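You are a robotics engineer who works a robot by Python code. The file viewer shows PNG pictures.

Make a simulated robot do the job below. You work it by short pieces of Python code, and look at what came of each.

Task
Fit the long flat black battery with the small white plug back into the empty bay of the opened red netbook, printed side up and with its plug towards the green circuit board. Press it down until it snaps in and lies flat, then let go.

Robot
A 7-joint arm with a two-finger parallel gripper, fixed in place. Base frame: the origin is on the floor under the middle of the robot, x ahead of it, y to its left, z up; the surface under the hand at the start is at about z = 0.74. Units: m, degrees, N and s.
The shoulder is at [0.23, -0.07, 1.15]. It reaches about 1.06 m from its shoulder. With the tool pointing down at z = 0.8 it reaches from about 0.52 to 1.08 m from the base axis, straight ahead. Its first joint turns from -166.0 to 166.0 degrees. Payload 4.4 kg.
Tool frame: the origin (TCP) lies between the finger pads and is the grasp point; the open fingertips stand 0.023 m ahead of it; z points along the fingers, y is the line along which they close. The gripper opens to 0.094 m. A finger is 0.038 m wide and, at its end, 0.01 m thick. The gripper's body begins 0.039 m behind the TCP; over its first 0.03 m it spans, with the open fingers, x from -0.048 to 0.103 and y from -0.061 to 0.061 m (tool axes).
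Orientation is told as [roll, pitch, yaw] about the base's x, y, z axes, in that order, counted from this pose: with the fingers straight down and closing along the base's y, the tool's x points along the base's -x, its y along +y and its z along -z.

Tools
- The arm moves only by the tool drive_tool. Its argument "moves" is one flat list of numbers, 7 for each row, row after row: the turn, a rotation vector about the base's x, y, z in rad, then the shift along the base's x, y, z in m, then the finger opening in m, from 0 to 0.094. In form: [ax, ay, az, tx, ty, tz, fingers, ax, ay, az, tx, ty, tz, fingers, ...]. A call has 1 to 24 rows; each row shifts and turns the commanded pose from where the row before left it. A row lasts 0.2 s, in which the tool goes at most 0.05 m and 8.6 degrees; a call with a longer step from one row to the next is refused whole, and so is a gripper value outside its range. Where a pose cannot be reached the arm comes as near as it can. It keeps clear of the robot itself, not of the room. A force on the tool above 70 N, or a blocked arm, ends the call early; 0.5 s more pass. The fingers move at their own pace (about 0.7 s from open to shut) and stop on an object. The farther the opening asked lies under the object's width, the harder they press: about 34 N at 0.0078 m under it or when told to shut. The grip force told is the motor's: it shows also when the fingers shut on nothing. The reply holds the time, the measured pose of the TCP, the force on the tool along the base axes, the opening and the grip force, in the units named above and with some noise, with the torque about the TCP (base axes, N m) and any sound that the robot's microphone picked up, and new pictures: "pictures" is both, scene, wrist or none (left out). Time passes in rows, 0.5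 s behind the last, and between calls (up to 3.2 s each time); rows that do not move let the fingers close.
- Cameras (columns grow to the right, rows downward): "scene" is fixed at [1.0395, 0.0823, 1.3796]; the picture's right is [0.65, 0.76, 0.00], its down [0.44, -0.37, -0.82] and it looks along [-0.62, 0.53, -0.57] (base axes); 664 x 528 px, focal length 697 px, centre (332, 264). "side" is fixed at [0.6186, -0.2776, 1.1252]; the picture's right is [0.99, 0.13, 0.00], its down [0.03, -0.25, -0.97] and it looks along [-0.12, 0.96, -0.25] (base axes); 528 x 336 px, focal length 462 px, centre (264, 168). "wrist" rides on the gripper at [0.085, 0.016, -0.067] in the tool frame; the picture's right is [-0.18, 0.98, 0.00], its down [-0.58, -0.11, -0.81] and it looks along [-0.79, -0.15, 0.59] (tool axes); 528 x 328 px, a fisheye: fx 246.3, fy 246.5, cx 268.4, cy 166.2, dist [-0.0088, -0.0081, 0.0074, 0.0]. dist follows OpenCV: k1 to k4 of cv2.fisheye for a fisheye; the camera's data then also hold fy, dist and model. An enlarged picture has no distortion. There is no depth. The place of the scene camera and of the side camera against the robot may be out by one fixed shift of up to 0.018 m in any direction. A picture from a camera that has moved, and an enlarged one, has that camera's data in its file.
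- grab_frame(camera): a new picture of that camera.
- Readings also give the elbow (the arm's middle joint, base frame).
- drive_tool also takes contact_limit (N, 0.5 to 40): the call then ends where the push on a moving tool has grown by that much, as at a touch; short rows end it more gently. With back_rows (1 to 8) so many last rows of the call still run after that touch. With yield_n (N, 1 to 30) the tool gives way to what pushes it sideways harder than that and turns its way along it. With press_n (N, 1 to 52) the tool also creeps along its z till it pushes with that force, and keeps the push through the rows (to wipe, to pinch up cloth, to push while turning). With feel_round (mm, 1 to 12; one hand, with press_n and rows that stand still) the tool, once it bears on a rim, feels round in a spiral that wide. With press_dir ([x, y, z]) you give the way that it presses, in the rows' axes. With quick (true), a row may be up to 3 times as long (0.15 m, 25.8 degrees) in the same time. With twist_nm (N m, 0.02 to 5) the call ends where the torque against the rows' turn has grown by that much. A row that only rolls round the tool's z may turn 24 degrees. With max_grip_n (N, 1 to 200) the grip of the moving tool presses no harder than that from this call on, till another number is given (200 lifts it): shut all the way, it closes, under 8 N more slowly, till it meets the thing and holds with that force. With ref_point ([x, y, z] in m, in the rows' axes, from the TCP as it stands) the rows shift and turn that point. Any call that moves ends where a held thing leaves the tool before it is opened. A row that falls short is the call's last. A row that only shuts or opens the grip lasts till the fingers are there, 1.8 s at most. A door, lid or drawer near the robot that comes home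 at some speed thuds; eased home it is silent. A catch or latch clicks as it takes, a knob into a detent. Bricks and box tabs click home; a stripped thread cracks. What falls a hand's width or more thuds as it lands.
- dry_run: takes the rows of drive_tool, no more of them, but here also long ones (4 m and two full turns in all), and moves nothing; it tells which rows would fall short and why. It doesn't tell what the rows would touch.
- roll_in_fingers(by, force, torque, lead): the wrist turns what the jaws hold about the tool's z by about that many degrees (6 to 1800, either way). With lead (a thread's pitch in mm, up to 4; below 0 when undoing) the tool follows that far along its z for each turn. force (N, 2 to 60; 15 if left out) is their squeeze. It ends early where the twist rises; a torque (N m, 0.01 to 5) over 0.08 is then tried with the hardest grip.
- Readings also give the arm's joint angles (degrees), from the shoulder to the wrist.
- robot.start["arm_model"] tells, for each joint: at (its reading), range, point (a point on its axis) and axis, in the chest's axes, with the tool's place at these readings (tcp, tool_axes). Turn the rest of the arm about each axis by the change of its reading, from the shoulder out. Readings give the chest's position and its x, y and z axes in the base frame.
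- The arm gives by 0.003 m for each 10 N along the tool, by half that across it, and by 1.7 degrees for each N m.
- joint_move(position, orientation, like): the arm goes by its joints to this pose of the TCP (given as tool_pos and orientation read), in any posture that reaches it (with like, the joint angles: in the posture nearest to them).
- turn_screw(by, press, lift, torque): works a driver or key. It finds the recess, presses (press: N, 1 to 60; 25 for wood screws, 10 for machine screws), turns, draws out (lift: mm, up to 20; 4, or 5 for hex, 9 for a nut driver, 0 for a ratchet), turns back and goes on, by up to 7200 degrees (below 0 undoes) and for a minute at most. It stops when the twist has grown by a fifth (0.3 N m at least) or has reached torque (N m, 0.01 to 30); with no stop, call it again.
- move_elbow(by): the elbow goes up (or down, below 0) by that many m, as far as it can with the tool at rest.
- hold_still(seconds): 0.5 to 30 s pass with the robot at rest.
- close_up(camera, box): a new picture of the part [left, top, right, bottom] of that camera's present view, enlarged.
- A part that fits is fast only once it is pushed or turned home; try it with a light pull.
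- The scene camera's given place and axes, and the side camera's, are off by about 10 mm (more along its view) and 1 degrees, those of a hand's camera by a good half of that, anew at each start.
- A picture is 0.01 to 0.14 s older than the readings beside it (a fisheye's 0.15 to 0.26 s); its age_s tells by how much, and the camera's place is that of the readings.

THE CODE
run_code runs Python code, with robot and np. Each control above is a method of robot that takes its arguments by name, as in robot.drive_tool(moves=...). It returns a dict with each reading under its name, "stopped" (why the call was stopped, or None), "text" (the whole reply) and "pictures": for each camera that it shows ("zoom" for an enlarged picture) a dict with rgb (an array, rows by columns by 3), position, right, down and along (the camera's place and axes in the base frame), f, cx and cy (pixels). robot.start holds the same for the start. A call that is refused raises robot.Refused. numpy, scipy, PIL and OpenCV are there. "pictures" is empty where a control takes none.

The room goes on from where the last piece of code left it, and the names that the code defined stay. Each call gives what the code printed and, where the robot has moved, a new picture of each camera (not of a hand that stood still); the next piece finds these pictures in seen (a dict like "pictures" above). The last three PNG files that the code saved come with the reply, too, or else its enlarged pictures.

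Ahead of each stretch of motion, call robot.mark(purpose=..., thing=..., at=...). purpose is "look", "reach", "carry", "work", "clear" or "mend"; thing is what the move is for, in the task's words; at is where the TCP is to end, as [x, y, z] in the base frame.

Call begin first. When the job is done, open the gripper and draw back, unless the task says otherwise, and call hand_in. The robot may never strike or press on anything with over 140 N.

Request:
begin()

```text
The code runs in /workdir/runs/start0.
t: 0.0
tool_pos: [0.2811, 0.5096, 1.0269]
orientation: [0.0, 0.0, -0.1]
wrist_force: [0.3, 0.2, -0.1]
ft_torque: [0.0, -0.02, 0.05]
grip_width: 0.0941
grasp_force: 0.1
joint angles: [-81.1, 34.7, 5.2, 108.5, -5.0, 37.0, 89.4]
elbow: [0.2753, 0.2233, 1.5112]
chest position: [0.2312, 0.0001, 1.1496]
chest axes: [[1.0, 0.0, -0.0009], [0.0, 1.0, -0.0007], [0.0009, 0.0007, 1.0]]
at 0 s; pictures: scene, wrist, side
```

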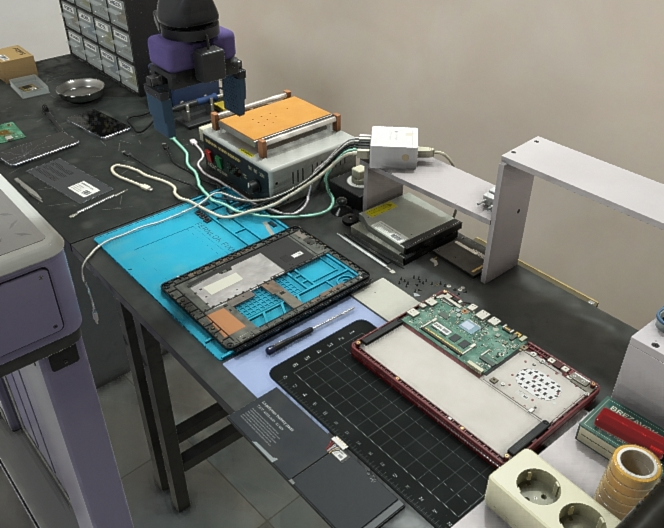

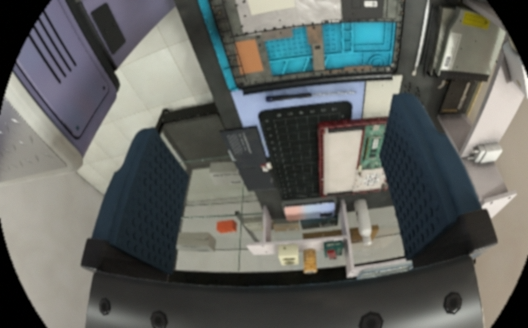

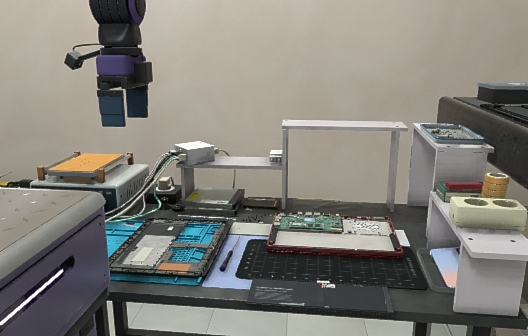

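```python
print(robot.start.keys())
print(robot.start['arm_model'])
for k,v in robot.start['pictures'].items():
    print(k,{a:(b if a!='rgb' else b.shape) for a,b in v.items()})
r1=robot.close_up(camera='scene',box=[215,370,425,528])
r2=robot.close_up(camera='scene',box=[335,280,615,480])
r3=robot.close_up(camera='side',box=[235,200,435,330])
print(r1['text'])
```

```text
dict_keys(['stopped', 'text', 't', 'tool_pos', 'orientation', 'wrist_force', 'ft_torque', 'grip_width', 'grasp_force', 'joint angles', 'elbow', 'chest position', 'chest axes', 'pictures', 'arm_model'])
{'at': [-81.08, 34.7, 5.25, 108.46, -4.96, 37.04, 89.36], 'range': [[-164.0, 164.0], [-84.0, 118.0], [-147.0, 147.0], [2.0, 147.0], [-164.0, 164.0], [-115.0, 115.0], [-172.0, 172.0]], 'point': [[-0.0009, -0.0707, -0.1596], [-0.001, -0.0709, 0.0004], [0.0112, 0.0077, 0.1155], [0.0414, 0.2256, 0.3604], [0.0463, 0.3387, 0.28], [0.0484, 0.5083, 0.0557], [0.0485, 0.5084, -0.0143]], 'axis': [[0.0009, 0.0007, -1.0], [-0.9879, 0.155, -0.0007], [0.0875, 0.5618, 0.8227], [-0.9955, 0.08, 0.0513], [0.0074, 0.6032, -0.7975], [-0.9999, 0.0111, -0.0009], [0.001, 0.0011, -1.0]], 'slides': [False, False, False, False, False, False, False], 'tcp': [0.0486, 0.5085, -0.1213], 'tool_axes': [[-1.0, 0.0, -0.001], [0.0, 1.0, 0.0011], [0.001, 0.0011, -1.0]]}
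scene {'position': array([1.0395, 0.0823, 1.3796]), 'right': array([0.6481, 0.7615, 0.    ]), 'down': array([ 0.4355, -0.3706, -0.8204]), 'along': array([-0.6247,  0.5317, -0.5718]), 'f': 697.4, 'cx': 332.0, 'cy': 264.0, 'age_s': 0.088, 'rgb': (528, 664, 3)}
wrist {'position': array([0.1953, 0.5262, 1.0948]), 'right': array([ 1.846e-01,  9.828e-01, -8.000e-04]), 'down': array([ 0.582 , -0.1087,  0.8059]), 'along': array([ 0.792 , -0.1492, -0.5921]), 'f': 246.3, 'cx': 268.4, 'cy': 166.2, 'fy': 246.5, 'dist': array([-0.0088, -0.0081,  0.0074,  0.    ]), 'model': 'fisheye', 'age_s': 0.245, 'rgb': (328, 528, 3)}
side {'position': array([ 0.6186, -0.2776,  1.1252]), 'right': array([0.9919, 0.127 , 0.    ]), 'down': array([ 0.0317, -0.2475, -0.9684]), 'along': array([-0.123 ,  0.9605, -0.2495]), 'f': 461.6, 'cx': 264.0, 'cy': 168.0, 'age_s': 0.096, 'rgb': (336, 528, 3)}
3.16 times; it has an f, cx and cy of its own
at 0 s; pictures: 002_zoom.png, 003_zoom.png, 004_zoom.png
```

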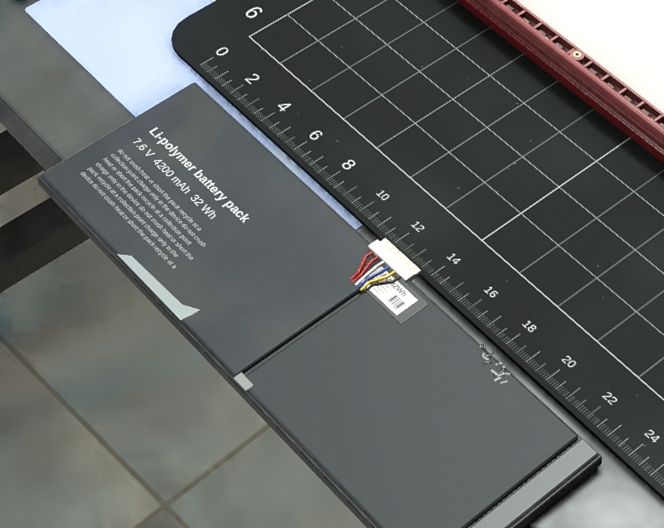

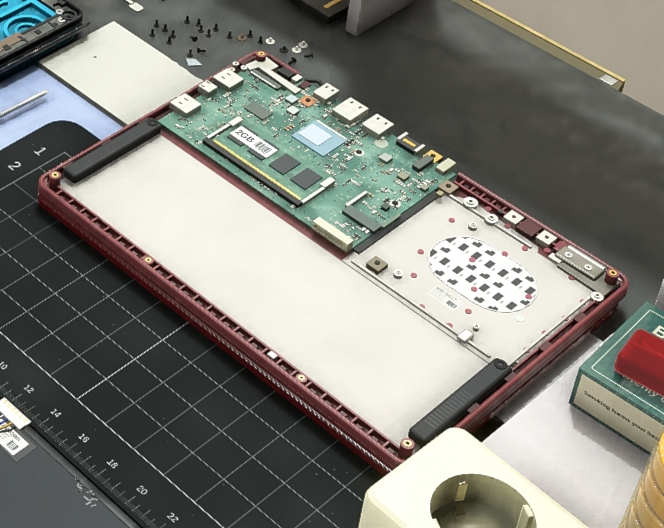

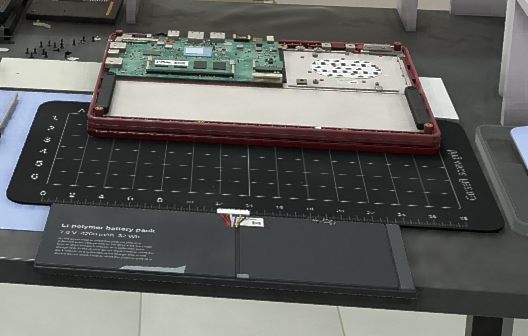

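```python
import cv2
from PIL import Image
Z={}
def zoom(cam,box,name):
    r=robot.close_up(camera=cam,box=box); p=r['pictures']['zoom']; Z[name]=p
    return p
def ray(p,u,v):
    if p.get('model')=='fisheye':
        K=np.array([[p['f'],0,p['cx']],[0,p['fy'],p['cy']],[0,0,1]])
        x=cv2.fisheye.undistortPoints(np.array([[[u,v]]],float),K,np.array(p['dist'],float))[0,0]
    else:
        x=[(u-p['cx'])/p['f'],(v-p['cy'])/p.get('fy',p['f'])]
    d=np.array(p['right'])*x[0]+np.array(p['down'])*x[1]+np.array(p['along'])
    return np.array(p['position']),d/np.linalg.norm(d)
def onz(p,u,v,z):
    o,d=ray(p,u,v); return o+d*(z-o[2])/d[2]
def tri(*obs):
    A=np.zeros((3,3));b=np.zeros(3)
    R=[ray(*o) for o in obs]
    for o,d in R:
        M=np.eye(3)-np.outer(d,d);A+=M;b+=M@o
    X=np.linalg.solve(A,b)
    return X,[round(float(np.linalg.norm(np.cross(X-o,d))),4) for o,d in R]
def proj(p,X):
    d=np.array(X)-p['position'];c=np.array([d@p['right'],d@p['down'],d@p['along']])
    if p.get('model')=='fisheye':
        K=np.array([[p['f'],0,p['cx']],[0,p['fy'],p['cy']],[0,0,1]])
        return cv2.fisheye.projectPoints(c.reshape(1,1,3),np.zeros(3),np.zeros(3),K,np.array(p['dist'],float))[0][0,0]
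    return np.array([p['cx']+p['f']*c[0]/c[2],p['cy']+p.get('fy',p['f'])*c[1]/c[2]])
np.set_printoptions(precision=4,suppress=True)
Z['sc_bat']=r1['pictures']['zoom'];Z['sc_net']=r2['pictures']['zoom'];Z['si_all']=r3['pictures']['zoom']
zoom('side',[240,265,328,321],'si_batL')
zoom('side',[315,265,403,321],'si_batR')
zoom('scene',[310,430,420,528],'sc_batR')
for k in Z: print(k,Z[k]['rgb'].shape,Z[k]['f'],Z[k]['cx'],Z[k]['cy'])
```

```text
sc_bat (528, 664, 3) 2205.1 369.9 -306.7
sc_net (528, 664, 3) 1653.8 -7.1 -11.1
si_all (336, 528, 3) 1193.0 80.5 -82.7
si_batL (336, 528, 3) 2769.5 144.0 -582.0
si_batR (336, 528, 3) 2769.5 -306.0 -582.0
sc_batR (528, 664, 3) 3757.4 154.2 -894.4
at 0 s; pictures: 005_zoom.png, 006_zoom.png, 007_zoom.png
```

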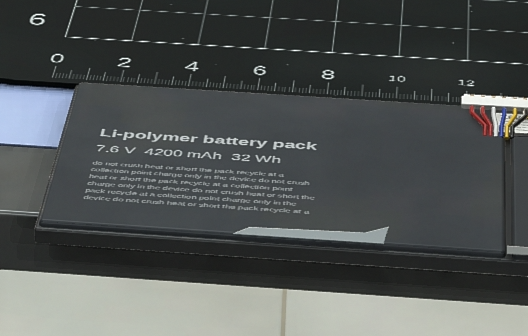

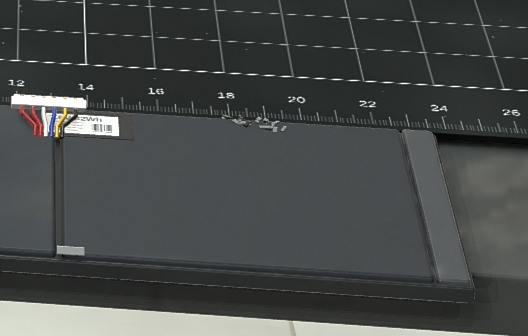

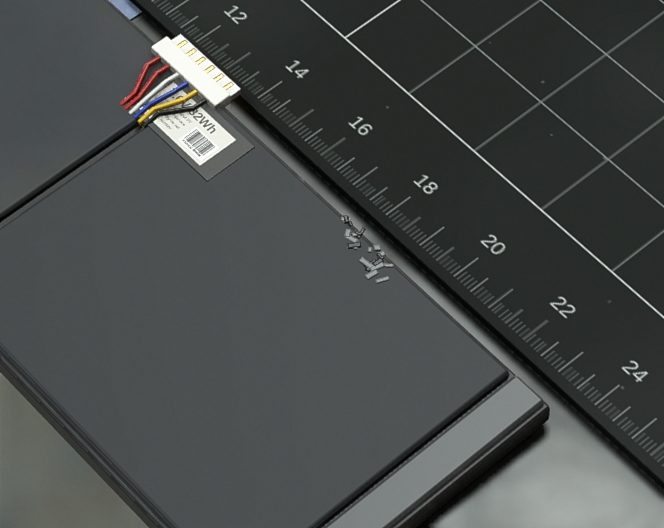

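```python
zoom('scene',[340,300,450,388],'sc_bayL')
zoom('scene',[460,390,570,478],'sc_bayR')
zoom('scene',[410,330,520,418],'sc_bayM')
```

```text
at 0 s; pictures: 008_zoom.png, 009_zoom.png, 010_zoom.png
```

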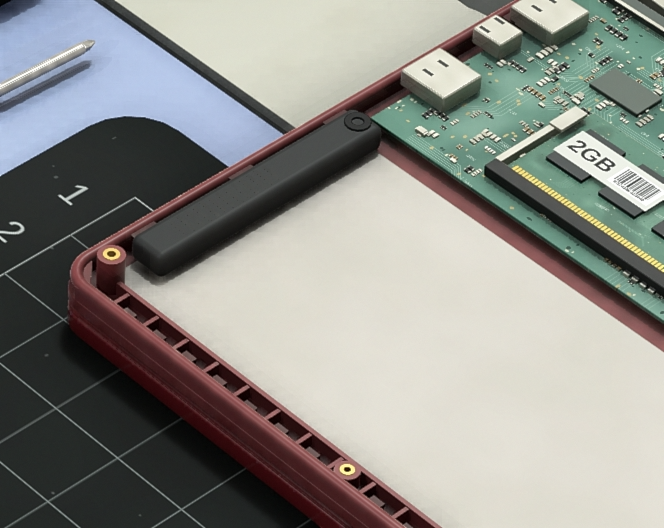

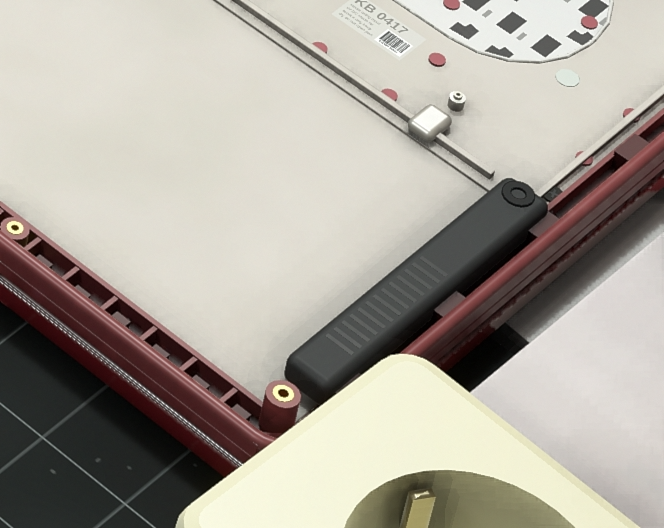

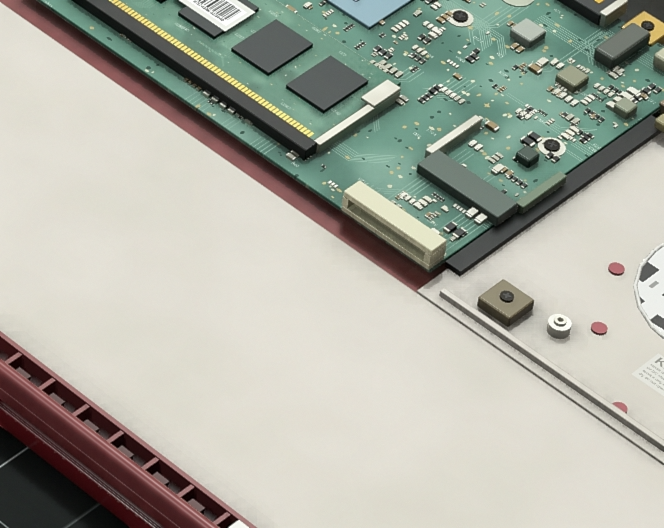

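```python
zoom('side',[260,205,348,261],'si_bayL')
zoom('side',[325,205,413,261],'si_bayR')
zoom('scene',[215,365,325,453],'sc_batL')
```

```text
at 0 s; pictures: 011_zoom.png, 012_zoom.png, 013_zoom.png
```

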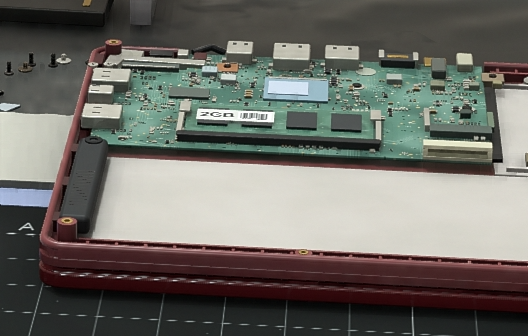

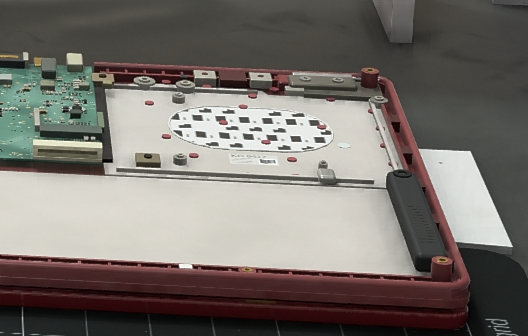

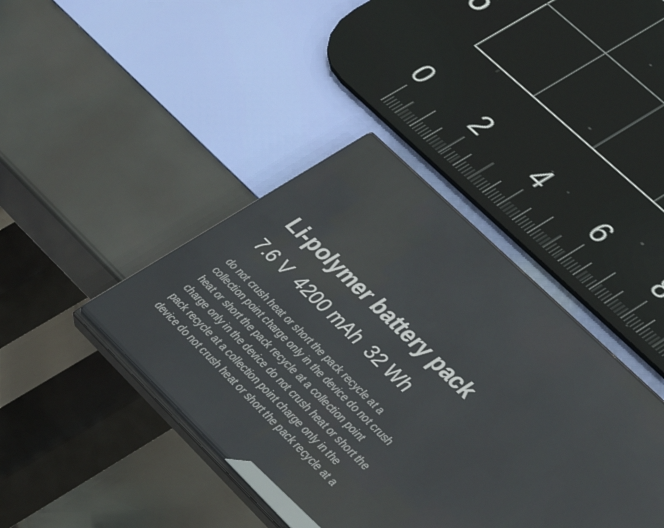

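```python
P={
'boss_FL':((Z['sc_bayL'],111,254),(Z['si_bayL'],67,221)),
'boss_F1':((Z['sc_bayL'],347,469),(Z['si_bayL'],303.5,252)),
'boss_F2':((Z['sc_bayR'],15,228),(Z['si_bayR'],247,269)),
'boss_FR':((Z['sc_bayR'],283,393),(Z['si_bayR'],442,261)),
'spkL_ring':((Z['sc_bayL'],357,121),(Z['si_bayL'],94,140)),
'spkR_ring':((Z['sc_bayR'],518,193),(Z['si_bayR'],402,174)),
'boss_BR':((Z['sc_net'],612,273),(Z['si_bayR'],370,70)),
'boss_BL':((Z['sc_net'],261,55),(Z['si_bayL'],114,42)),
'bat_BL':((Z['sc_batL'],372,132),(Z['si_batL'],77,83)),
'bat_FL':((Z['sc_batL'],76,311),(Z['si_batL'],35,228)),
'bat_BR':((Z['sc_batR'],548,405),(Z['si_batR'],435,131)),
'mat_0':((Z['sc_batL'],424,74),(Z['si_batL'],58,59)),
'mat_12':((Z['sc_batR'],236,15),(Z['si_batR'],17,83)),
'mat_24':((Z['sc_batR'],636,372),(Z['si_batR'],440,109)),
}
T={}
for k,o in P.items():
    T[k],e=tri(*o);print(k,T[k],e)
print(np.linalg.norm(T['mat_0']-T['mat_24']))
```

```text
boss_FL [0.5236 0.5681 0.756 ] [0.0017, 0.0017]
boss_F1 [0.602  0.5647 0.7505] [0.0012, 0.0012]
boss_F2 [0.7094 0.5651 0.7498] [0.0004, 0.0004]
boss_FR [0.7709 0.5692 0.7542] [0.0003, 0.0003]
spkL_ring [0.5247 0.6448 0.7542] [0.0017, 0.0017]
spkR_ring [0.769  0.646  0.7523] [0.0003, 0.0003]
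boss_BR [0.7702 0.7424 0.7548] [0.0001, 0.0001]
boss_BL [0.5229 0.7417 0.7559] [0.0012, 0.0012]
bat_BL [0.5056 0.4441 0.7391] [0.0015, 0.0015]
bat_FL [0.5057 0.3688 0.7367] [0.0017, 0.0017]
bat_BR [0.7353 0.4444 0.7384] [0.0002, 0.0002]
mat_0 [0.4965 0.465  0.7357] [0.0019, 0.0019]
mat_12 [0.6181 0.4651 0.7352] [0.0011, 0.0011]
mat_24 [0.7395 0.4658 0.7342] [0.0004, 0.0004]
0.24299735273839954
at 0 s; pictures: none, as the robot has not moved
```

```python
zoom('scene',[135,50,255,146],'sc_grip0')
zoom('side',[70,65,178,134],'si_grip0')
S0=robot.start['pictures']
w=S0['wrist']['rgb'];Image.fromarray(cv2.resize(w,None,fx=2.5,fy=2.5,interpolation=cv2.INTER_CUBIC)).save('w0.png')
Image.fromarray(cv2.resize(Z['sc_grip0']['rgb'],None,fx=1.5,fy=1.5,interpolation=cv2.INTER_CUBIC)).save('a.png')
Image.fromarray(cv2.resize(Z['si_grip0']['rgb'],None,fx=2,fy=2,interpolation=cv2.INTER_CUBIC)).save('b.png')
tcp=np.array(robot.start['tool_pos'])
for sy in(-1,1):
  for sx in(-1,1):
    for t in (0.047,0.057):
      X=tcp+[sx*0.019,sy*t,-0.023]
      print(sx,sy,t,proj(Z['sc_grip0'],X)*1.5,proj(Z['si_grip0'],X)*2,proj(S0['wrist'],X)*2.5)
```

```text
-1 -1 0.047 [262.7395 673.8245] [404.8724 562.1   ] [424.8053 280.4293]
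-1 -1 0.057 [205.8237 691.1178] [379.098  570.9841] [385.669  289.8088]
1 -1 0.047 [387.0742 752.6708] [613.0901 566.3971] [494.8653 393.6147]
1 -1 0.057 [329.3685 770.9139] [589.7541 575.3886] [459.6064 398.4582]
-1 1 0.047 [766.6933 520.7034] [619.5036 488.1194] [903.0131 208.5497]
-1 1 0.057 [817.2108 505.3542] [639.7594 481.1375] [953.0022 205.5146]
1 1 0.047 [897.2169 591.3943] [807.2821 491.5738] [889.4429 346.4618]
1 1 0.057 [948.2751 575.2527] [825.5966 484.5171] [930.7139 342.2837]
at 0 s; pictures: w0.png, a.png, b.png
```

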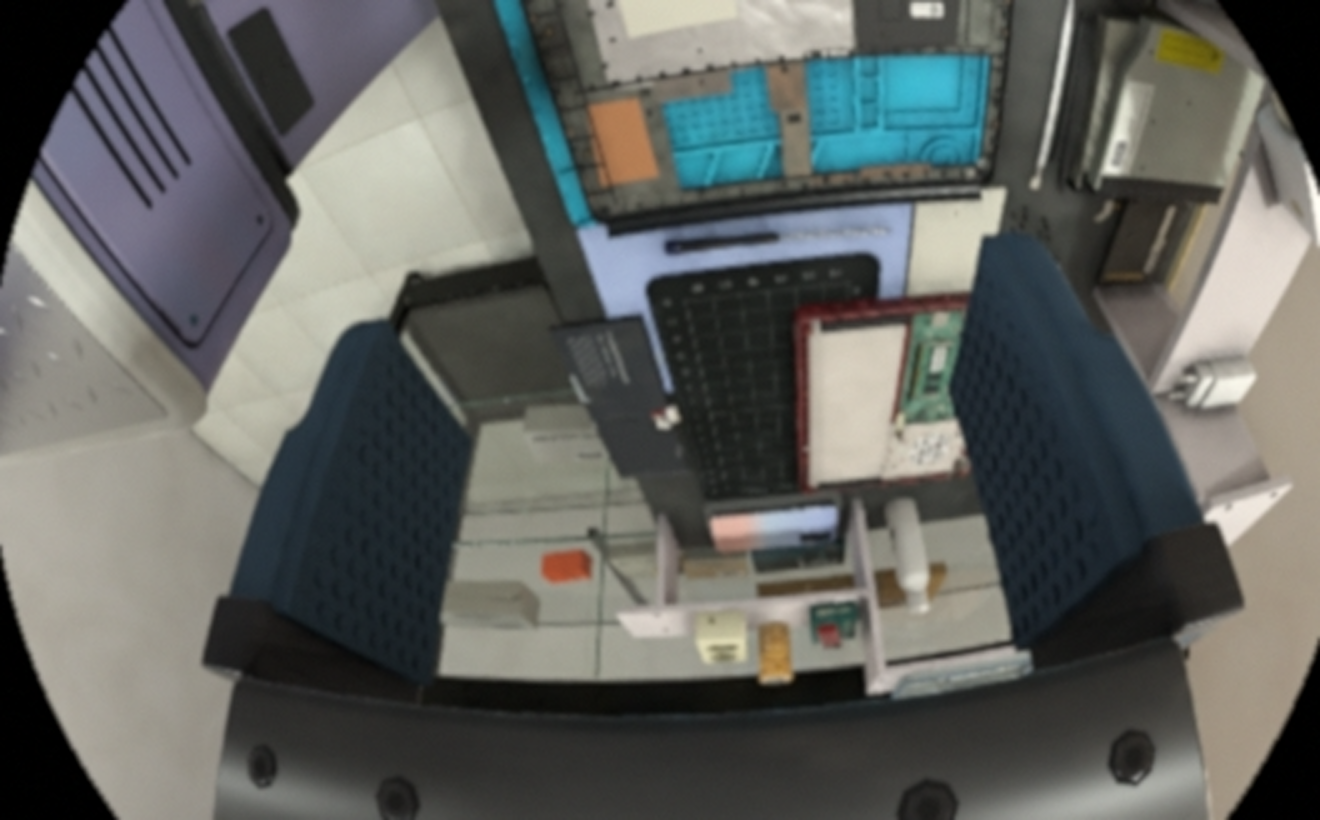

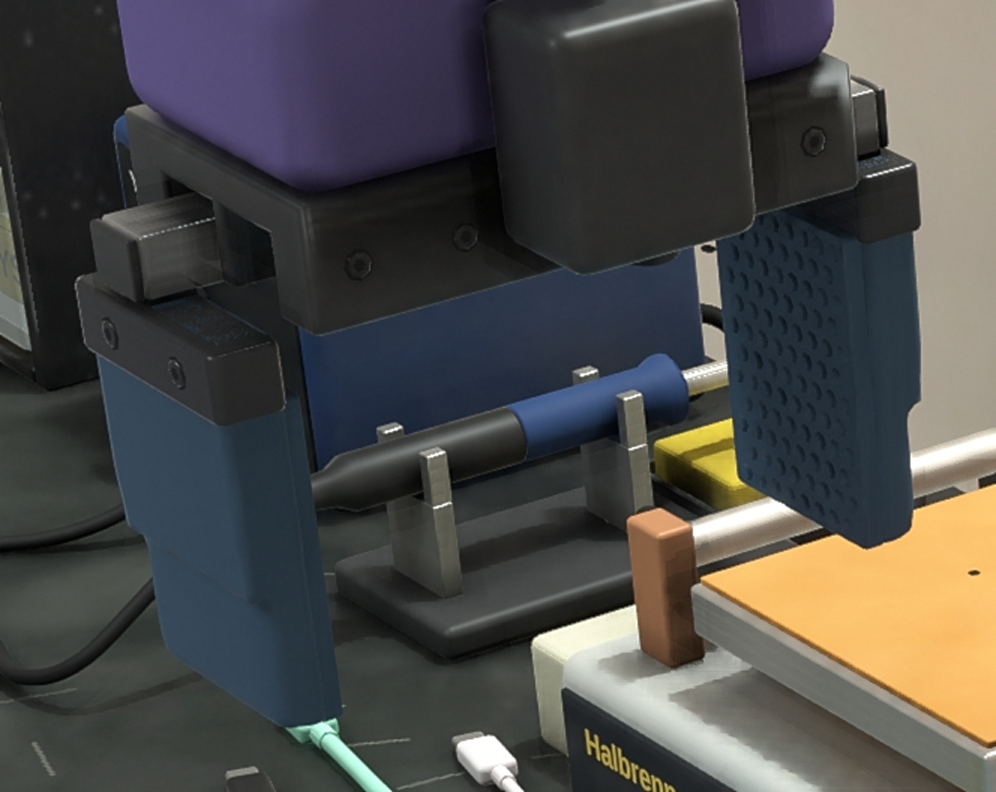

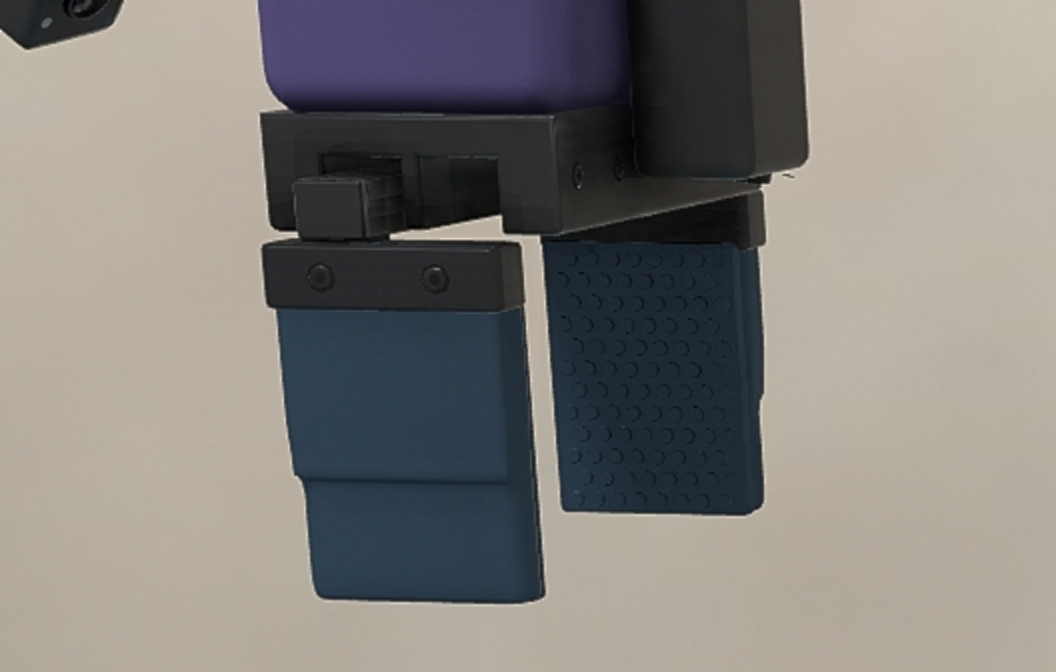

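```python
from scipy.optimize import least_squares
from scipy.spatial.transform import Rotation as Rot
R0=np.diag([-1.,1,-1])
def toolR(ori): return Rot.from_euler('xyz',ori,degrees=True).as_matrix()@R0
def pose(r): return (np.array(r['tool_pos']),toolR(r['orientation']))
def corr(p,c,ps=None):
    q=dict(p);Rm=Rot.from_rotvec(c[3:6]).as_matrix();t=np.array(c[:3])
    if ps is not None:
        Rm=ps[1]@Rm@ps[1].T;t=ps[1]@t
    q['position']=np.array(p['position'])+t
    for k in('right','down','along'):q[k]=Rm@np.array(p[k])
    return q
ps0=pose(robot.start)
# observations: (camera, picture, hand pose, point name, u, v, sigma px)
OBS=[]
for k,(a,b) in P.items():
    OBS.append(('scene',a[0],None,k,a[1],a[2],1.5));OBS.append(('side',b[0],None,k,b[1],b[2],1.5))
# tool-frame points
TP={'t_near_in_px':[-0.0185,-0.047,0.0225],'t_near_out_px':[-0.0185,-0.0565,0.0225],'t_near_out_mx':[0.0185,-0.0565,0.0225],
    't_far_in_px':[-0.0185,0.047,0.0225],'t_far_in_mx':[0.0185,0.047,0.0225],'t_far_out_px':[-0.0185,0.0565,0.0225]}
g=Z['sc_grip0'];h=Z['si_grip0']
for n,u,v in[('t_near_in_px',341,712),('t_near_out_px',283,728),('t_near_out_mx',165,652),('t_far_in_px',866,548),('t_far_in_mx',740,477),('t_far_out_px',911,531),('t_s1',110,333),('t_s2',177,372),('t_s3',359,264),('t_s4',466,236)]:
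    OBS.append(('scene',g,ps0,n,u/1.5,v/1.5,3 if n in TP else 1.5))
for n,u,v in[('t_near_in_px',545,594),('t_near_out_px',522,603),('t_near_out_mx',316,598),('t_far_in_px',747,515),('t_far_in_mx',562,511),('t_far_out_px',763,508),('t_s1',319,277),('t_s2',435,279),('t_s3',579,176),('t_s4',619,168)]:
    OBS.append(('side',h,ps0,n,u/2,v/2,2.5 if n in TP else 1.5))
TP0={'t_s1':[0.01,-0.06,-0.03],'t_s2':[-0.01,-0.06,-0.03],'t_s3':[-0.026,-0.04,-0.045],'t_s4':[-0.026,-0.02,-0.045]}
SAMEZ=[['mat_0','mat_12','mat_24'],['boss_FL','boss_FR','boss_BL','boss_BR'],['boss_F1','boss_F2'],['spkL_ring','spkR_ring'],['bat_BL','bat_FL']]
def bundle(verbose=True,extra=None):
    names=sorted({o[3] for o in OBS})
    x0=[np.zeros(18)]
    for n in names: x0.append(np.array(TP[n] if n in TP else TP0[n] if n in TP0 else T[n],float))
    x0=np.concatenate(x0)
    def unpack(x):
        return {'scene':x[:6],'side':x[6:12],'wrist':x[12:18]},{n:x[18+3*i:21+3*i] for i,n in enumerate(names)}
    def obsres(C,X):
        out=[]
        for cam,p,ps,n,u,v,s in OBS:
            q=corr(p,C[cam],ps if cam=='wrist' else None)
            Y=ps[0]+ps[1]@X[n] if n.startswith('t_') else X[n]
            out.append((proj(q,Y)-[u,v])/s)
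        return out
    def f(x):
        C,X=unpack(x);r=obsres(C,X)
        for c in('scene','side'): r+= [C[c][:3]/0.012,C[c][3:]/0.015]
        r+=[C['wrist'][:3]/0.004,C['wrist'][3:]/0.008]
        for n in names:
            if n in TP: r.append((X[n]-TP[n])/0.0005)
        if 't_s1' in X: r.append([(X['t_s1'][0]+X['t_s2'][0])/0.0003,(X['t_s1'][2]-X['t_s2'][2])/0.0002])
        for G in SAMEZ:
            z=np.array([X[n][2] for n in G if n in X]);r.append((z-z.mean())/0.0002)
        if extra: r+=extra(C,X)
        return np.concatenate([np.ravel(a) for a in r])
    s=least_squares(f,x0,x_scale=0.01,loss='soft_l1',f_scale=2)
    C,X=unpack(s.x)
    cov=np.linalg.pinv(s.jac.T@s.jac);sd=np.sqrt(np.diag(cov));_,SD=unpack(sd)
    if verbose:
        print('cost',s.cost);print(C)
        for n in names: print(n,X[n],SD[n])
        for o,e in zip(OBS,obsres(C,X)):
            if np.abs(e).max()>2: print('res',o[0],o[3],e)
    return C,X
C,X=bundle()
```

```text
cost 9.074659477716615
{'scene': array([-0.0076,  0.0097,  0.0002, -0.007 , -0.0096, -0.001 ]), 'side': array([ 0.0033,  0.0112,  0.0094, -0.0068, -0.0022, -0.0046]), 'wrist': array([-0.,  0., -0.,  0., -0., -0.])}
bat_BL [0.5153 0.4427 0.7468] [0.0018 0.0019 0.0018]
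bat_BR [0.7411 0.4415 0.7488] [0.003  0.0027 0.002 ]
bat_FL [0.5159 0.3681 0.7465] [0.0019 0.0018 0.0018]
boss_BL [0.5343 0.7304 0.7646] [0.002  0.0037 0.0019]
boss_BR [0.7761 0.7309 0.7646] [0.0031 0.0044 0.0019]
boss_F1 [0.611  0.5588 0.7598] [0.0022 0.0025 0.0018]
boss_F2 [0.7162 0.5589 0.7598] [0.0027 0.0029 0.0018]
boss_FL [0.5341 0.5624 0.7646] [0.0018 0.0022 0.0019]
boss_FR [0.7763 0.5626 0.7646] [0.0031 0.0033 0.0019]
mat_0 [0.507  0.4622 0.7447] [0.0017 0.0019 0.0018]
mat_12 [0.6263 0.4621 0.7448] [0.0023 0.0022 0.0018]
mat_24 [0.7453 0.4622 0.7447] [0.003  0.0028 0.0019]
spkL_ring [0.5355 0.6369 0.7626] [0.0019 0.0028 0.0019]
spkR_ring [0.7747 0.6371 0.7626] [0.003  0.0037 0.0019]
t_far_in_mx [0.0184 0.0472 0.0226] [0.0005 0.0005 0.0004]
t_far_in_px [-0.0186  0.0471  0.0226] [0.0005 0.0005 0.0004]
t_far_out_px [-0.0184  0.0565  0.0225] [0.0005 0.0005 0.0004]
t_near_in_px [-0.0185 -0.0471  0.0224] [0.0004 0.0004 0.0004]
t_near_out_mx [ 0.0184 -0.0566  0.0225] [0.0004 0.0005 0.0004]
t_near_out_px [-0.0184 -0.0567  0.0223] [0.0004 0.0005 0.0004]
t_s1 [ 0.01   -0.0615 -0.0324] [0.0004 0.0007 0.0006]
t_s2 [-0.01   -0.0614 -0.0324] [0.0004 0.0008 0.0006]
t_s3 [-0.0265 -0.0388 -0.0478] [0.0008 0.001  0.0007]
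t_s4 [-0.0263 -0.021  -0.0477] [0.0008 0.001  0.0007]
at 0 s; pictures: none, as the robot has not moved
```

```python
zoom('wrist',[205,95,385,207],'w0_all')
zoom('wrist',[210,115,310,200],'w0_bat')
zoom('wrist',[305,110,395,205],'w0_net')
for k in('w0_all','w0_bat','w0_net'):print(k,{a:(b if a!='rgb' else b.shape) for a,b in Z[k].items()})
```

```text
w0_all {'position': array([0.1953, 0.5262, 1.0948]), 'right': array([ 0.1846,  0.9828, -0.0008]), 'down': array([ 0.582 , -0.1087,  0.8059]), 'along': array([ 0.792 , -0.1492, -0.5921]), 'f': 657.8, 'cx': 178.6, 'cy': 310.6, 'age_s': 0.245, 'rgb': (528, 528, 3)}
w0_bat {'position': array([0.1953, 0.5262, 1.0948]), 'right': array([ 0.1846,  0.9828, -0.0008]), 'down': array([ 0.582 , -0.1087,  0.8059]), 'along': array([ 0.792 , -0.1492, -0.5921]), 'f': 1260.7, 'cx': 309.6, 'cy': 310.7, 'age_s': 0.245, 'rgb': (528, 528, 3)}
w0_net {'position': array([0.1953, 0.5262, 1.0948]), 'right': array([ 0.1846,  0.9828, -0.0008]), 'down': array([ 0.582 , -0.1087,  0.8059]), 'along': array([ 0.792 , -0.1492, -0.5921]), 'f': 1223.5, 'cx': -181.7, 'cy': 313.5, 'age_s': 0.245, 'rgb': (528, 528, 3)}
at 0 s; pictures: 016_zoom.png, 017_zoom.png, 018_zoom.png
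```

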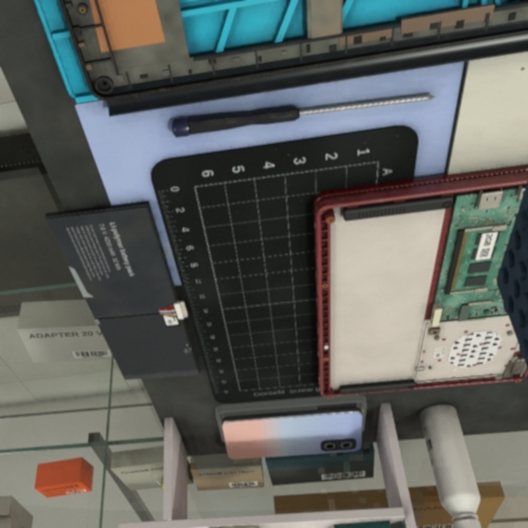

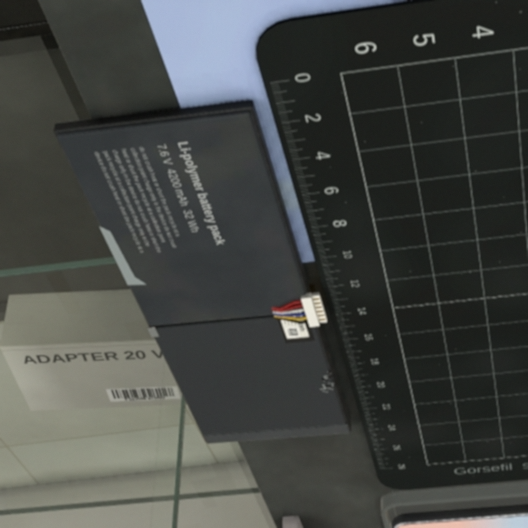

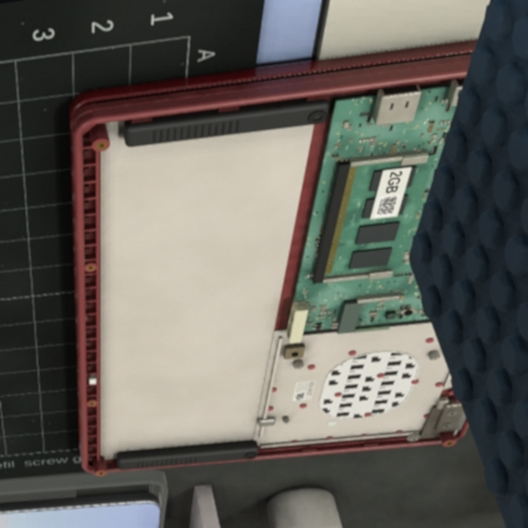

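```python
for n,u,v in[('mat_0',302,78),('bat_BL',251,106),('bat_FL',55,129),('bat_BR',349,431),('bat_FR',208,441)]:OBS.append(('wrist',Z['w0_bat'],ps0,n,u,v,1.5))
for n,u,v in[('boss_FL',101,145),('boss_F1',91,268),('boss_F2',93,403),('boss_FR',100,472),('boss_BR',449,442),('spkL_ring',317,116)]:OBS.append(('wrist',Z['w0_net'],ps0,n,u,v,1.2))
OBS.append(('side',Z['si_batR'],None,'bat_FR',473,289,1.5));T['bat_FR']=np.array([0.741,0.368,0.748])
C,X=bundle()
def cam(name,c,ps=None): return corr(Z[name],C[c],ps)
def up(name,box,s,fn):
    a=Z[name]['rgb'][box[1]:box[3],box[0]:box[2]].astype(float)
    a=(255*(a/255)**0.6).astype(np.uint8)
    Image.fromarray(cv2.resize(a,None,fx=s,fy=s,interpolation=cv2.INTER_CUBIC)).save(fn)
up('sc_batR',[400,280,664,528],4,'a.png')
up('si_batR',[360,100,528,330],4,'b.png')
up('w0_bat',[30,60,330,180],4,'c.png')
```

```text
cost 23.730604161152726
{'scene': array([-0.0074,  0.0074,  0.0015, -0.0052, -0.0115, -0.0022]), 'side': array([ 0.0038,  0.0097,  0.009 , -0.006 , -0.0023, -0.0047]), 'wrist': array([-0.0098, -0.0028,  0.0207,  0.0043,  0.004 , -0.0019])}
bat_BL [0.5156 0.4429 0.746 ] [0.0016 0.0016 0.0018]
bat_BR [0.7419 0.4419 0.748 ] [0.0029 0.0023 0.0019]
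bat_FL [0.516  0.3685 0.7456] [0.0018 0.0016 0.0018]
bat_FR [0.7419 0.3687 0.7451] [0.003  0.0024 0.0019]
boss_BL [0.5347 0.732  0.7641] [0.0019 0.003  0.0017]
boss_BR [0.777  0.7325 0.7641] [0.003  0.0034 0.0018]
boss_F1 [0.6116 0.5597 0.7593] [0.0021 0.0021 0.0017]
boss_F2 [0.717  0.5598 0.7592] [0.0027 0.0024 0.0017]
boss_FL [0.5346 0.5633 0.7641] [0.0017 0.0018 0.0017]
boss_FR [0.7773 0.5633 0.7641] [0.003  0.0027 0.0017]
mat_0 [0.5074 0.4626 0.7441] [0.0016 0.0015 0.0018]
mat_12 [0.6268 0.4626 0.7442] [0.0022 0.0019 0.0018]
mat_24 [0.7462 0.4627 0.7441] [0.0029 0.0023 0.0018]
spkL_ring [0.5358 0.6382 0.762 ] [0.0017 0.0022 0.0017]
spkR_ring [0.7757 0.6384 0.762 ] [0.003  0.0031 0.0018]
t_far_in_mx [0.0184 0.0472 0.0226] [0.0005 0.0005 0.0004]
t_far_in_px [-0.0186  0.0472  0.0225] [0.0004 0.0005 0.0004]
t_far_out_px [-0.0184  0.0565  0.0225] [0.0005 0.0005 0.0004]
t_near_in_px [-0.0184 -0.0471  0.0224] [0.0004 0.0004 0.0004]
t_near_out_mx [ 0.0185 -0.0566  0.0225] [0.0004 0.0005 0.0004]
t_near_out_px [-0.0184 -0.0567  0.0224] [0.0004 0.0005 0.0004]
t_s1 [ 0.01   -0.0618 -0.0325] [0.0004 0.0007 0.0006]
t_s2 [-0.01   -0.0617 -0.0325] [0.0004 0.0007 0.0006]
t_s3 [-0.0265 -0.039  -0.048 ] [0.0008 0.0009 0.0007]
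t_s4 [-0.0263 -0.0212 -0.0479] [0.0008 0.0009 0.0007]
res side bat_BL [-0.7844  2.4554]
at 0 s; pictures: a.png, b.png, c.png
```

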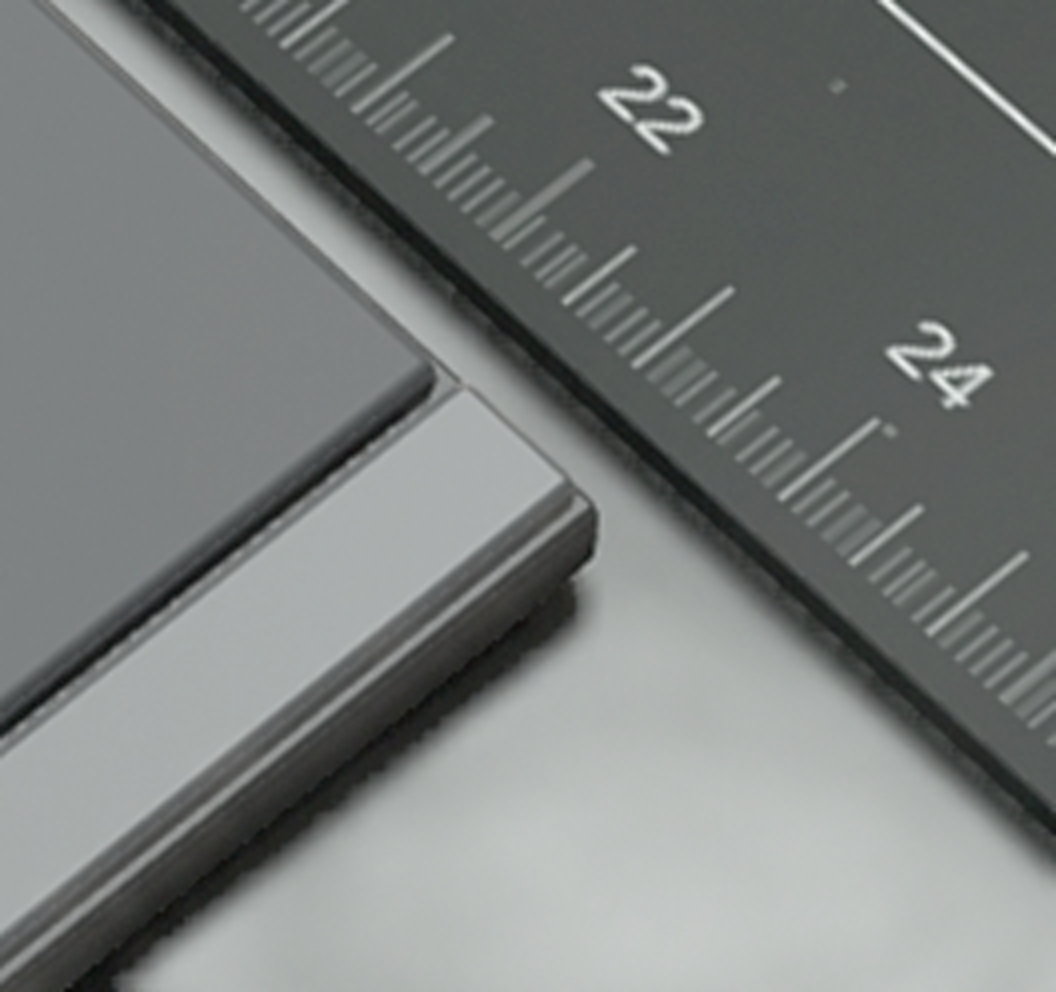

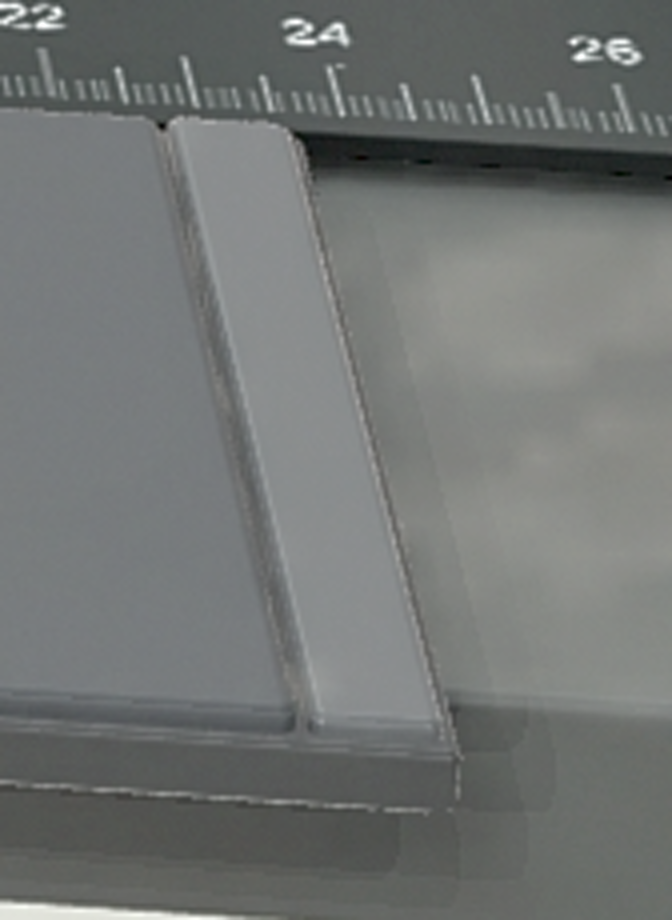

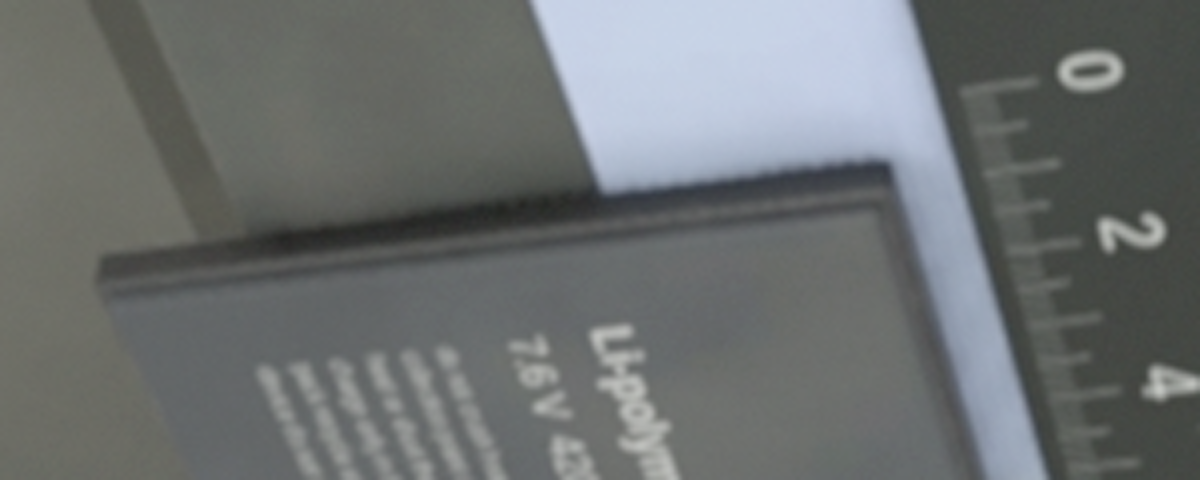

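```python
import inspect
W0=S0['wrist']
for n,u,v in[('t_near_in_mx',392,320),('t_near_in_px',470,432),('t_far_in_mx',985,238),('t_far_in_px',950,385)]:
    OBS.append(('wrist',W0,ps0,n,(u+.5)/2.5-.5,(v+.5)/2.5-.5,1.5))
TP['t_near_in_mx']=[0.0185,-0.047,0.0225]
WS=0.012
def bundle(verbose=True,extra=None,show=None):
    names=sorted({o[3] for o in OBS})
    x0=[np.concatenate([C['scene'],C['side'],C['wrist']])]
    for n in names: x0.append(np.array(X[n] if n in X else TP[n] if n in TP else TP0[n] if n in TP0 else T[n],float))
    x0=np.concatenate(x0)
    def unpack(x):
        return {'scene':x[:6],'side':x[6:12],'wrist':x[12:18]},{n:x[18+3*i:21+3*i] for i,n in enumerate(names)}
    def obsres(C,X):
        out=[];cache={}
        for cam,p,ps,n,u,v,s in OBS:
            if id(p) not in cache: cache[id(p)]=corr(p,C[cam],ps if cam=='wrist' else None)
            q=cache[id(p)]
            Y=ps[0]+ps[1]@X[n] if n.startswith('t_') else X[n]
            out.append((proj(q,Y)-[u,v])/s)
        return out
    def f(x):
        C,X=unpack(x);r=obsres(C,X)
        for c in('scene','side'): r+= [C[c][:3]/0.012,C[c][3:]/0.015]
        r+=[C['wrist'][:3]/WS,C['wrist'][3:]/0.012]
        for n in names:
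            if n in TP: r.append((X[n]-TP[n])/0.0005)
        if 't_s1' in X: r.append([(X['t_s1'][0]+X['t_s2'][0])/0.0003,(X['t_s1'][2]-X['t_s2'][2])/0.0002])
        for G in SAMEZ:
            z=np.array([X[n][2] for n in G if n in X]);r.append((z-z.mean())/0.0002)
        if extra: r+=extra(C,X)
        return np.concatenate([np.ravel(a) for a in r])
    s=least_squares(f,x0,x_scale=0.01,loss='soft_l1',f_scale=2)
    C1,X1=unpack(s.x)
    cov=np.linalg.pinv(s.jac.T@s.jac);sd=np.sqrt(np.diag(cov));_,SD=unpack(sd)
    if verbose:
        print('cost',s.cost);print(C1)
        for n in names:
            if not n.startswith('t_') or show: print(n,X1[n],SD[n])
        for o,e in zip(OBS,obsres(C1,X1)):
            if np.abs(e).max()>2: print('res',o[0],o[3],e)
    return C1,X1
C,X=bundle()
sc=lambda n:cam(n,'scene');si=lambda n:cam(n,'side')
print('socket top FL',tri((sc('sc_bayM'),345,194),(si('si_bayL'),424,146)))
print('socket top FR',tri((sc('sc_bayM'),433,253),(si('si_bayL'),493,147)))
print('brown block screw',tri((sc('sc_bayM'),506,296),(si('si_bayR'),148,156)))
print('standoff',tri((sc('sc_bayM'),559,321),(si('si_bayR'),180,156)))
print('clip',tri((sc('sc_bayR'),430,119),(si('si_bayR'),327,173)))
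print('floor corner',tri((sc('sc_bayM'),418,291),(si('si_bayL'),495,175)))
print('ridge L',tri((sc('sc_bayM'),442,292),(si('si_bayR'),117,168)))
print('ridge R',tri((sc('sc_bayR'),493,174),(si('si_bayR'),374,180)))
print('white bit',tri((sc('sc_net'),272,354),(si('si_bayR'),185,266)))
print('ram FR',tri((sc('sc_bayM'),305,152),(si('si_bayL'),380,143)))
print('plug R',tri((sc('sc_batR'),239,88),(si('si_batR'),87,97)))
print('plug L',tri((sc('sc_batR'),178,35),(si('si_batR'),14,95)))
print('mat edge',onz(sc('sc_batR'),400+700/4,280+490/4,X['mat_0'][2]),onz(si('si_batR'),360+500/4,100+142/4,X['mat_0'][2]))
zoom('scene',[405,385,505,465],'sc_front')
```

```text
cost 19.797688915284404
{'scene': array([-0.007 ,  0.0095,  0.0018, -0.0081, -0.0105, -0.0009]), 'side': array([ 0.003 ,  0.01  ,  0.01  , -0.0068, -0.0035, -0.0054]), 'wrist': array([-0.0118, -0.0056,  0.0215,  0.0018,  0.0033, -0.0034])}
bat_BL [0.5161 0.4419 0.747 ] [0.0016 0.0015 0.0016]
bat_BR [0.7419 0.4411 0.7489] [0.0028 0.0023 0.0017]
bat_FL [0.5163 0.3677 0.7465] [0.0017 0.0015 0.0016]
bat_FR [0.7419 0.3683 0.7458] [0.0029 0.0025 0.0018]
boss_BL [0.5353 0.7296 0.7651] [0.0019 0.0026 0.0015]
boss_BR [0.7771 0.7305 0.7651] [0.0029 0.0031 0.0015]
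boss_F1 [0.6119 0.5582 0.7602] [0.002  0.0019 0.0015]
boss_F2 [0.7171 0.5584 0.7602] [0.0026 0.0023 0.0015]
boss_FL [0.5351 0.5616 0.7651] [0.0016 0.0016 0.0015]
boss_FR [0.7773 0.5619 0.7651] [0.0029 0.0026 0.0015]
mat_0 [0.5079 0.4614 0.7451] [0.0015 0.0014 0.0016]
mat_12 [0.6271 0.4615 0.7451] [0.0022 0.0019 0.0016]
mat_24 [0.7462 0.4617 0.7451] [0.0028 0.0024 0.0016]
spkL_ring [0.5364 0.6362 0.763 ] [0.0016 0.0018 0.0015]
spkR_ring [0.7757 0.6366 0.763 ] [0.0029 0.0028 0.0015]
res side bat_BL [-0.6573  2.2392]
socket top FL (array([0.6516, 0.6429, 0.7639]), [0.0002, 0.0002])
socket top FR (array([0.6754, 0.6427, 0.7647]), [0.0004, 0.0004])
brown block screw (array([0.6911, 0.6481, 0.7603]), [0.0, 0.0])
standoff (array([0.7023, 0.6513, 0.7595]), [0.0, 0.0])
clip (array([0.7516, 0.6424, 0.7595]), [0.0, 0.0])
floor corner (array([0.676 , 0.6388, 0.7562]), [0.0, 0.0])
ridge L (array([0.6803, 0.641 , 0.758 ]), [0.0002, 0.0002])
ridge R (array([0.7675, 0.6414, 0.7581]), [0.0002, 0.0002])
white bit (array([0.6977, 0.5588, 0.76  ]), [0.0, 0.0])
ram FR (array([0.6364, 0.6478, 0.7622]), [0.0002, 0.0002])
plug R (array([0.6464, 0.4452, 0.7511]), [0.0003, 0.0003])
plug L (array([0.6262, 0.4456, 0.7499]), [0.0001, 0.0001])
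mat edge [0.7433 0.4475 0.7451] [0.7567 0.4479 0.7451]
at 0 s; pictures: 019_zoom.png
```

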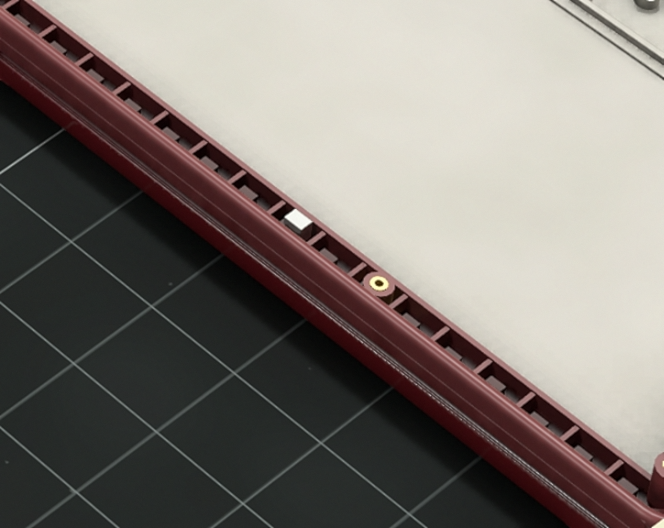

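```python
def rows_path(pts,grip,rot=None):
    pts=np.array(pts);d=np.diff(pts,axis=0);n=len(d)
    g=np.broadcast_to(grip,(n,))
    rv=np.zeros((n,3)) if rot is None else np.broadcast_to(np.array(rot)/n,(n,3))
    return [float(x) for i in range(n) for x in (*rv[i],*d[i],g[i])]
def ease(n):
    s=np.linspace(0,1,n+1);return 0.5-0.5*np.cos(np.pi*s)
def bez(cp,n):
    cp=np.array(cp,float);t=np.linspace(0,1,400)[:,None]
    from math import comb
    m=len(cp)-1;B=sum(comb(m,i)*(1-t)**(m-i)*t**i*cp[i] for i in range(m+1))
    L=np.r_[0,np.cumsum(np.linalg.norm(np.diff(B,axis=0),axis=1))]
    return np.array([[np.interp(s*L[-1],L,B[:,k]) for k in range(3)] for s in ease(n)])
def show(r):
    print({k:r.get(k) for k in('t','tool_pos','orientation','wrist_force','ft_torque','grip_width','grasp_force','stopped')});print(r['text'][-400:] if r.get('stopped') else '',[l for l in r['text'].split('\n') if 'sound' in l or 'click' in l or 'heard' in l])
p0=np.array(robot.start['tool_pos']);goal=np.array([0.670,0.405,0.805])
mv=rows_path(bez([p0,[0.64,0.405,0.94],goal],17),0.094)
print(robot.dry_run(moves=mv)['text'])
robot.mark(purpose='reach',thing='the long flat black battery',at=[0.670,0.405,0.769])
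r=robot.drive_tool(moves=mv);show(r);print(r['text'])
ps1=pose(r)
```

```text
every row is in reach
{'t': 4.5, 'tool_pos': [0.6675, 0.406, 0.8055], 'orientation': [-0.1, 0.1, -0.1], 'wrist_force': [-0.3, 0.0, 0.1], 'ft_torque': [0.02, 0.03, -0.02], 'grip_width': 0.0941, 'grasp_force': 0.1, 'stopped': None}
 []
t: 4.5
tool_pos: [0.6675, 0.406, 0.8055]
orientation: [-0.1, 0.1, -0.1]
wrist_force: [-0.3, 0.0, 0.1]
ft_torque: [0.02, 0.03, -0.02]
grip_width: 0.0941
grasp_force: 0.1
joint angles: [-43.8, 61.2, 5.1, 93.3, -10.2, 26.0, 55.4]
elbow: [0.5378, 0.2297, 1.3418]
joints allow a turn about the tool's z of: [170.0, -270.0]
chest position: [0.231, 0.0005, 1.1494]
chest axes: [[1.0, 0.0, -0.0014], [0.0, 1.0, -0.0007], [0.0014, 0.0007, 1.0]]
at 4 s; pictures: scene, wrist, side
```

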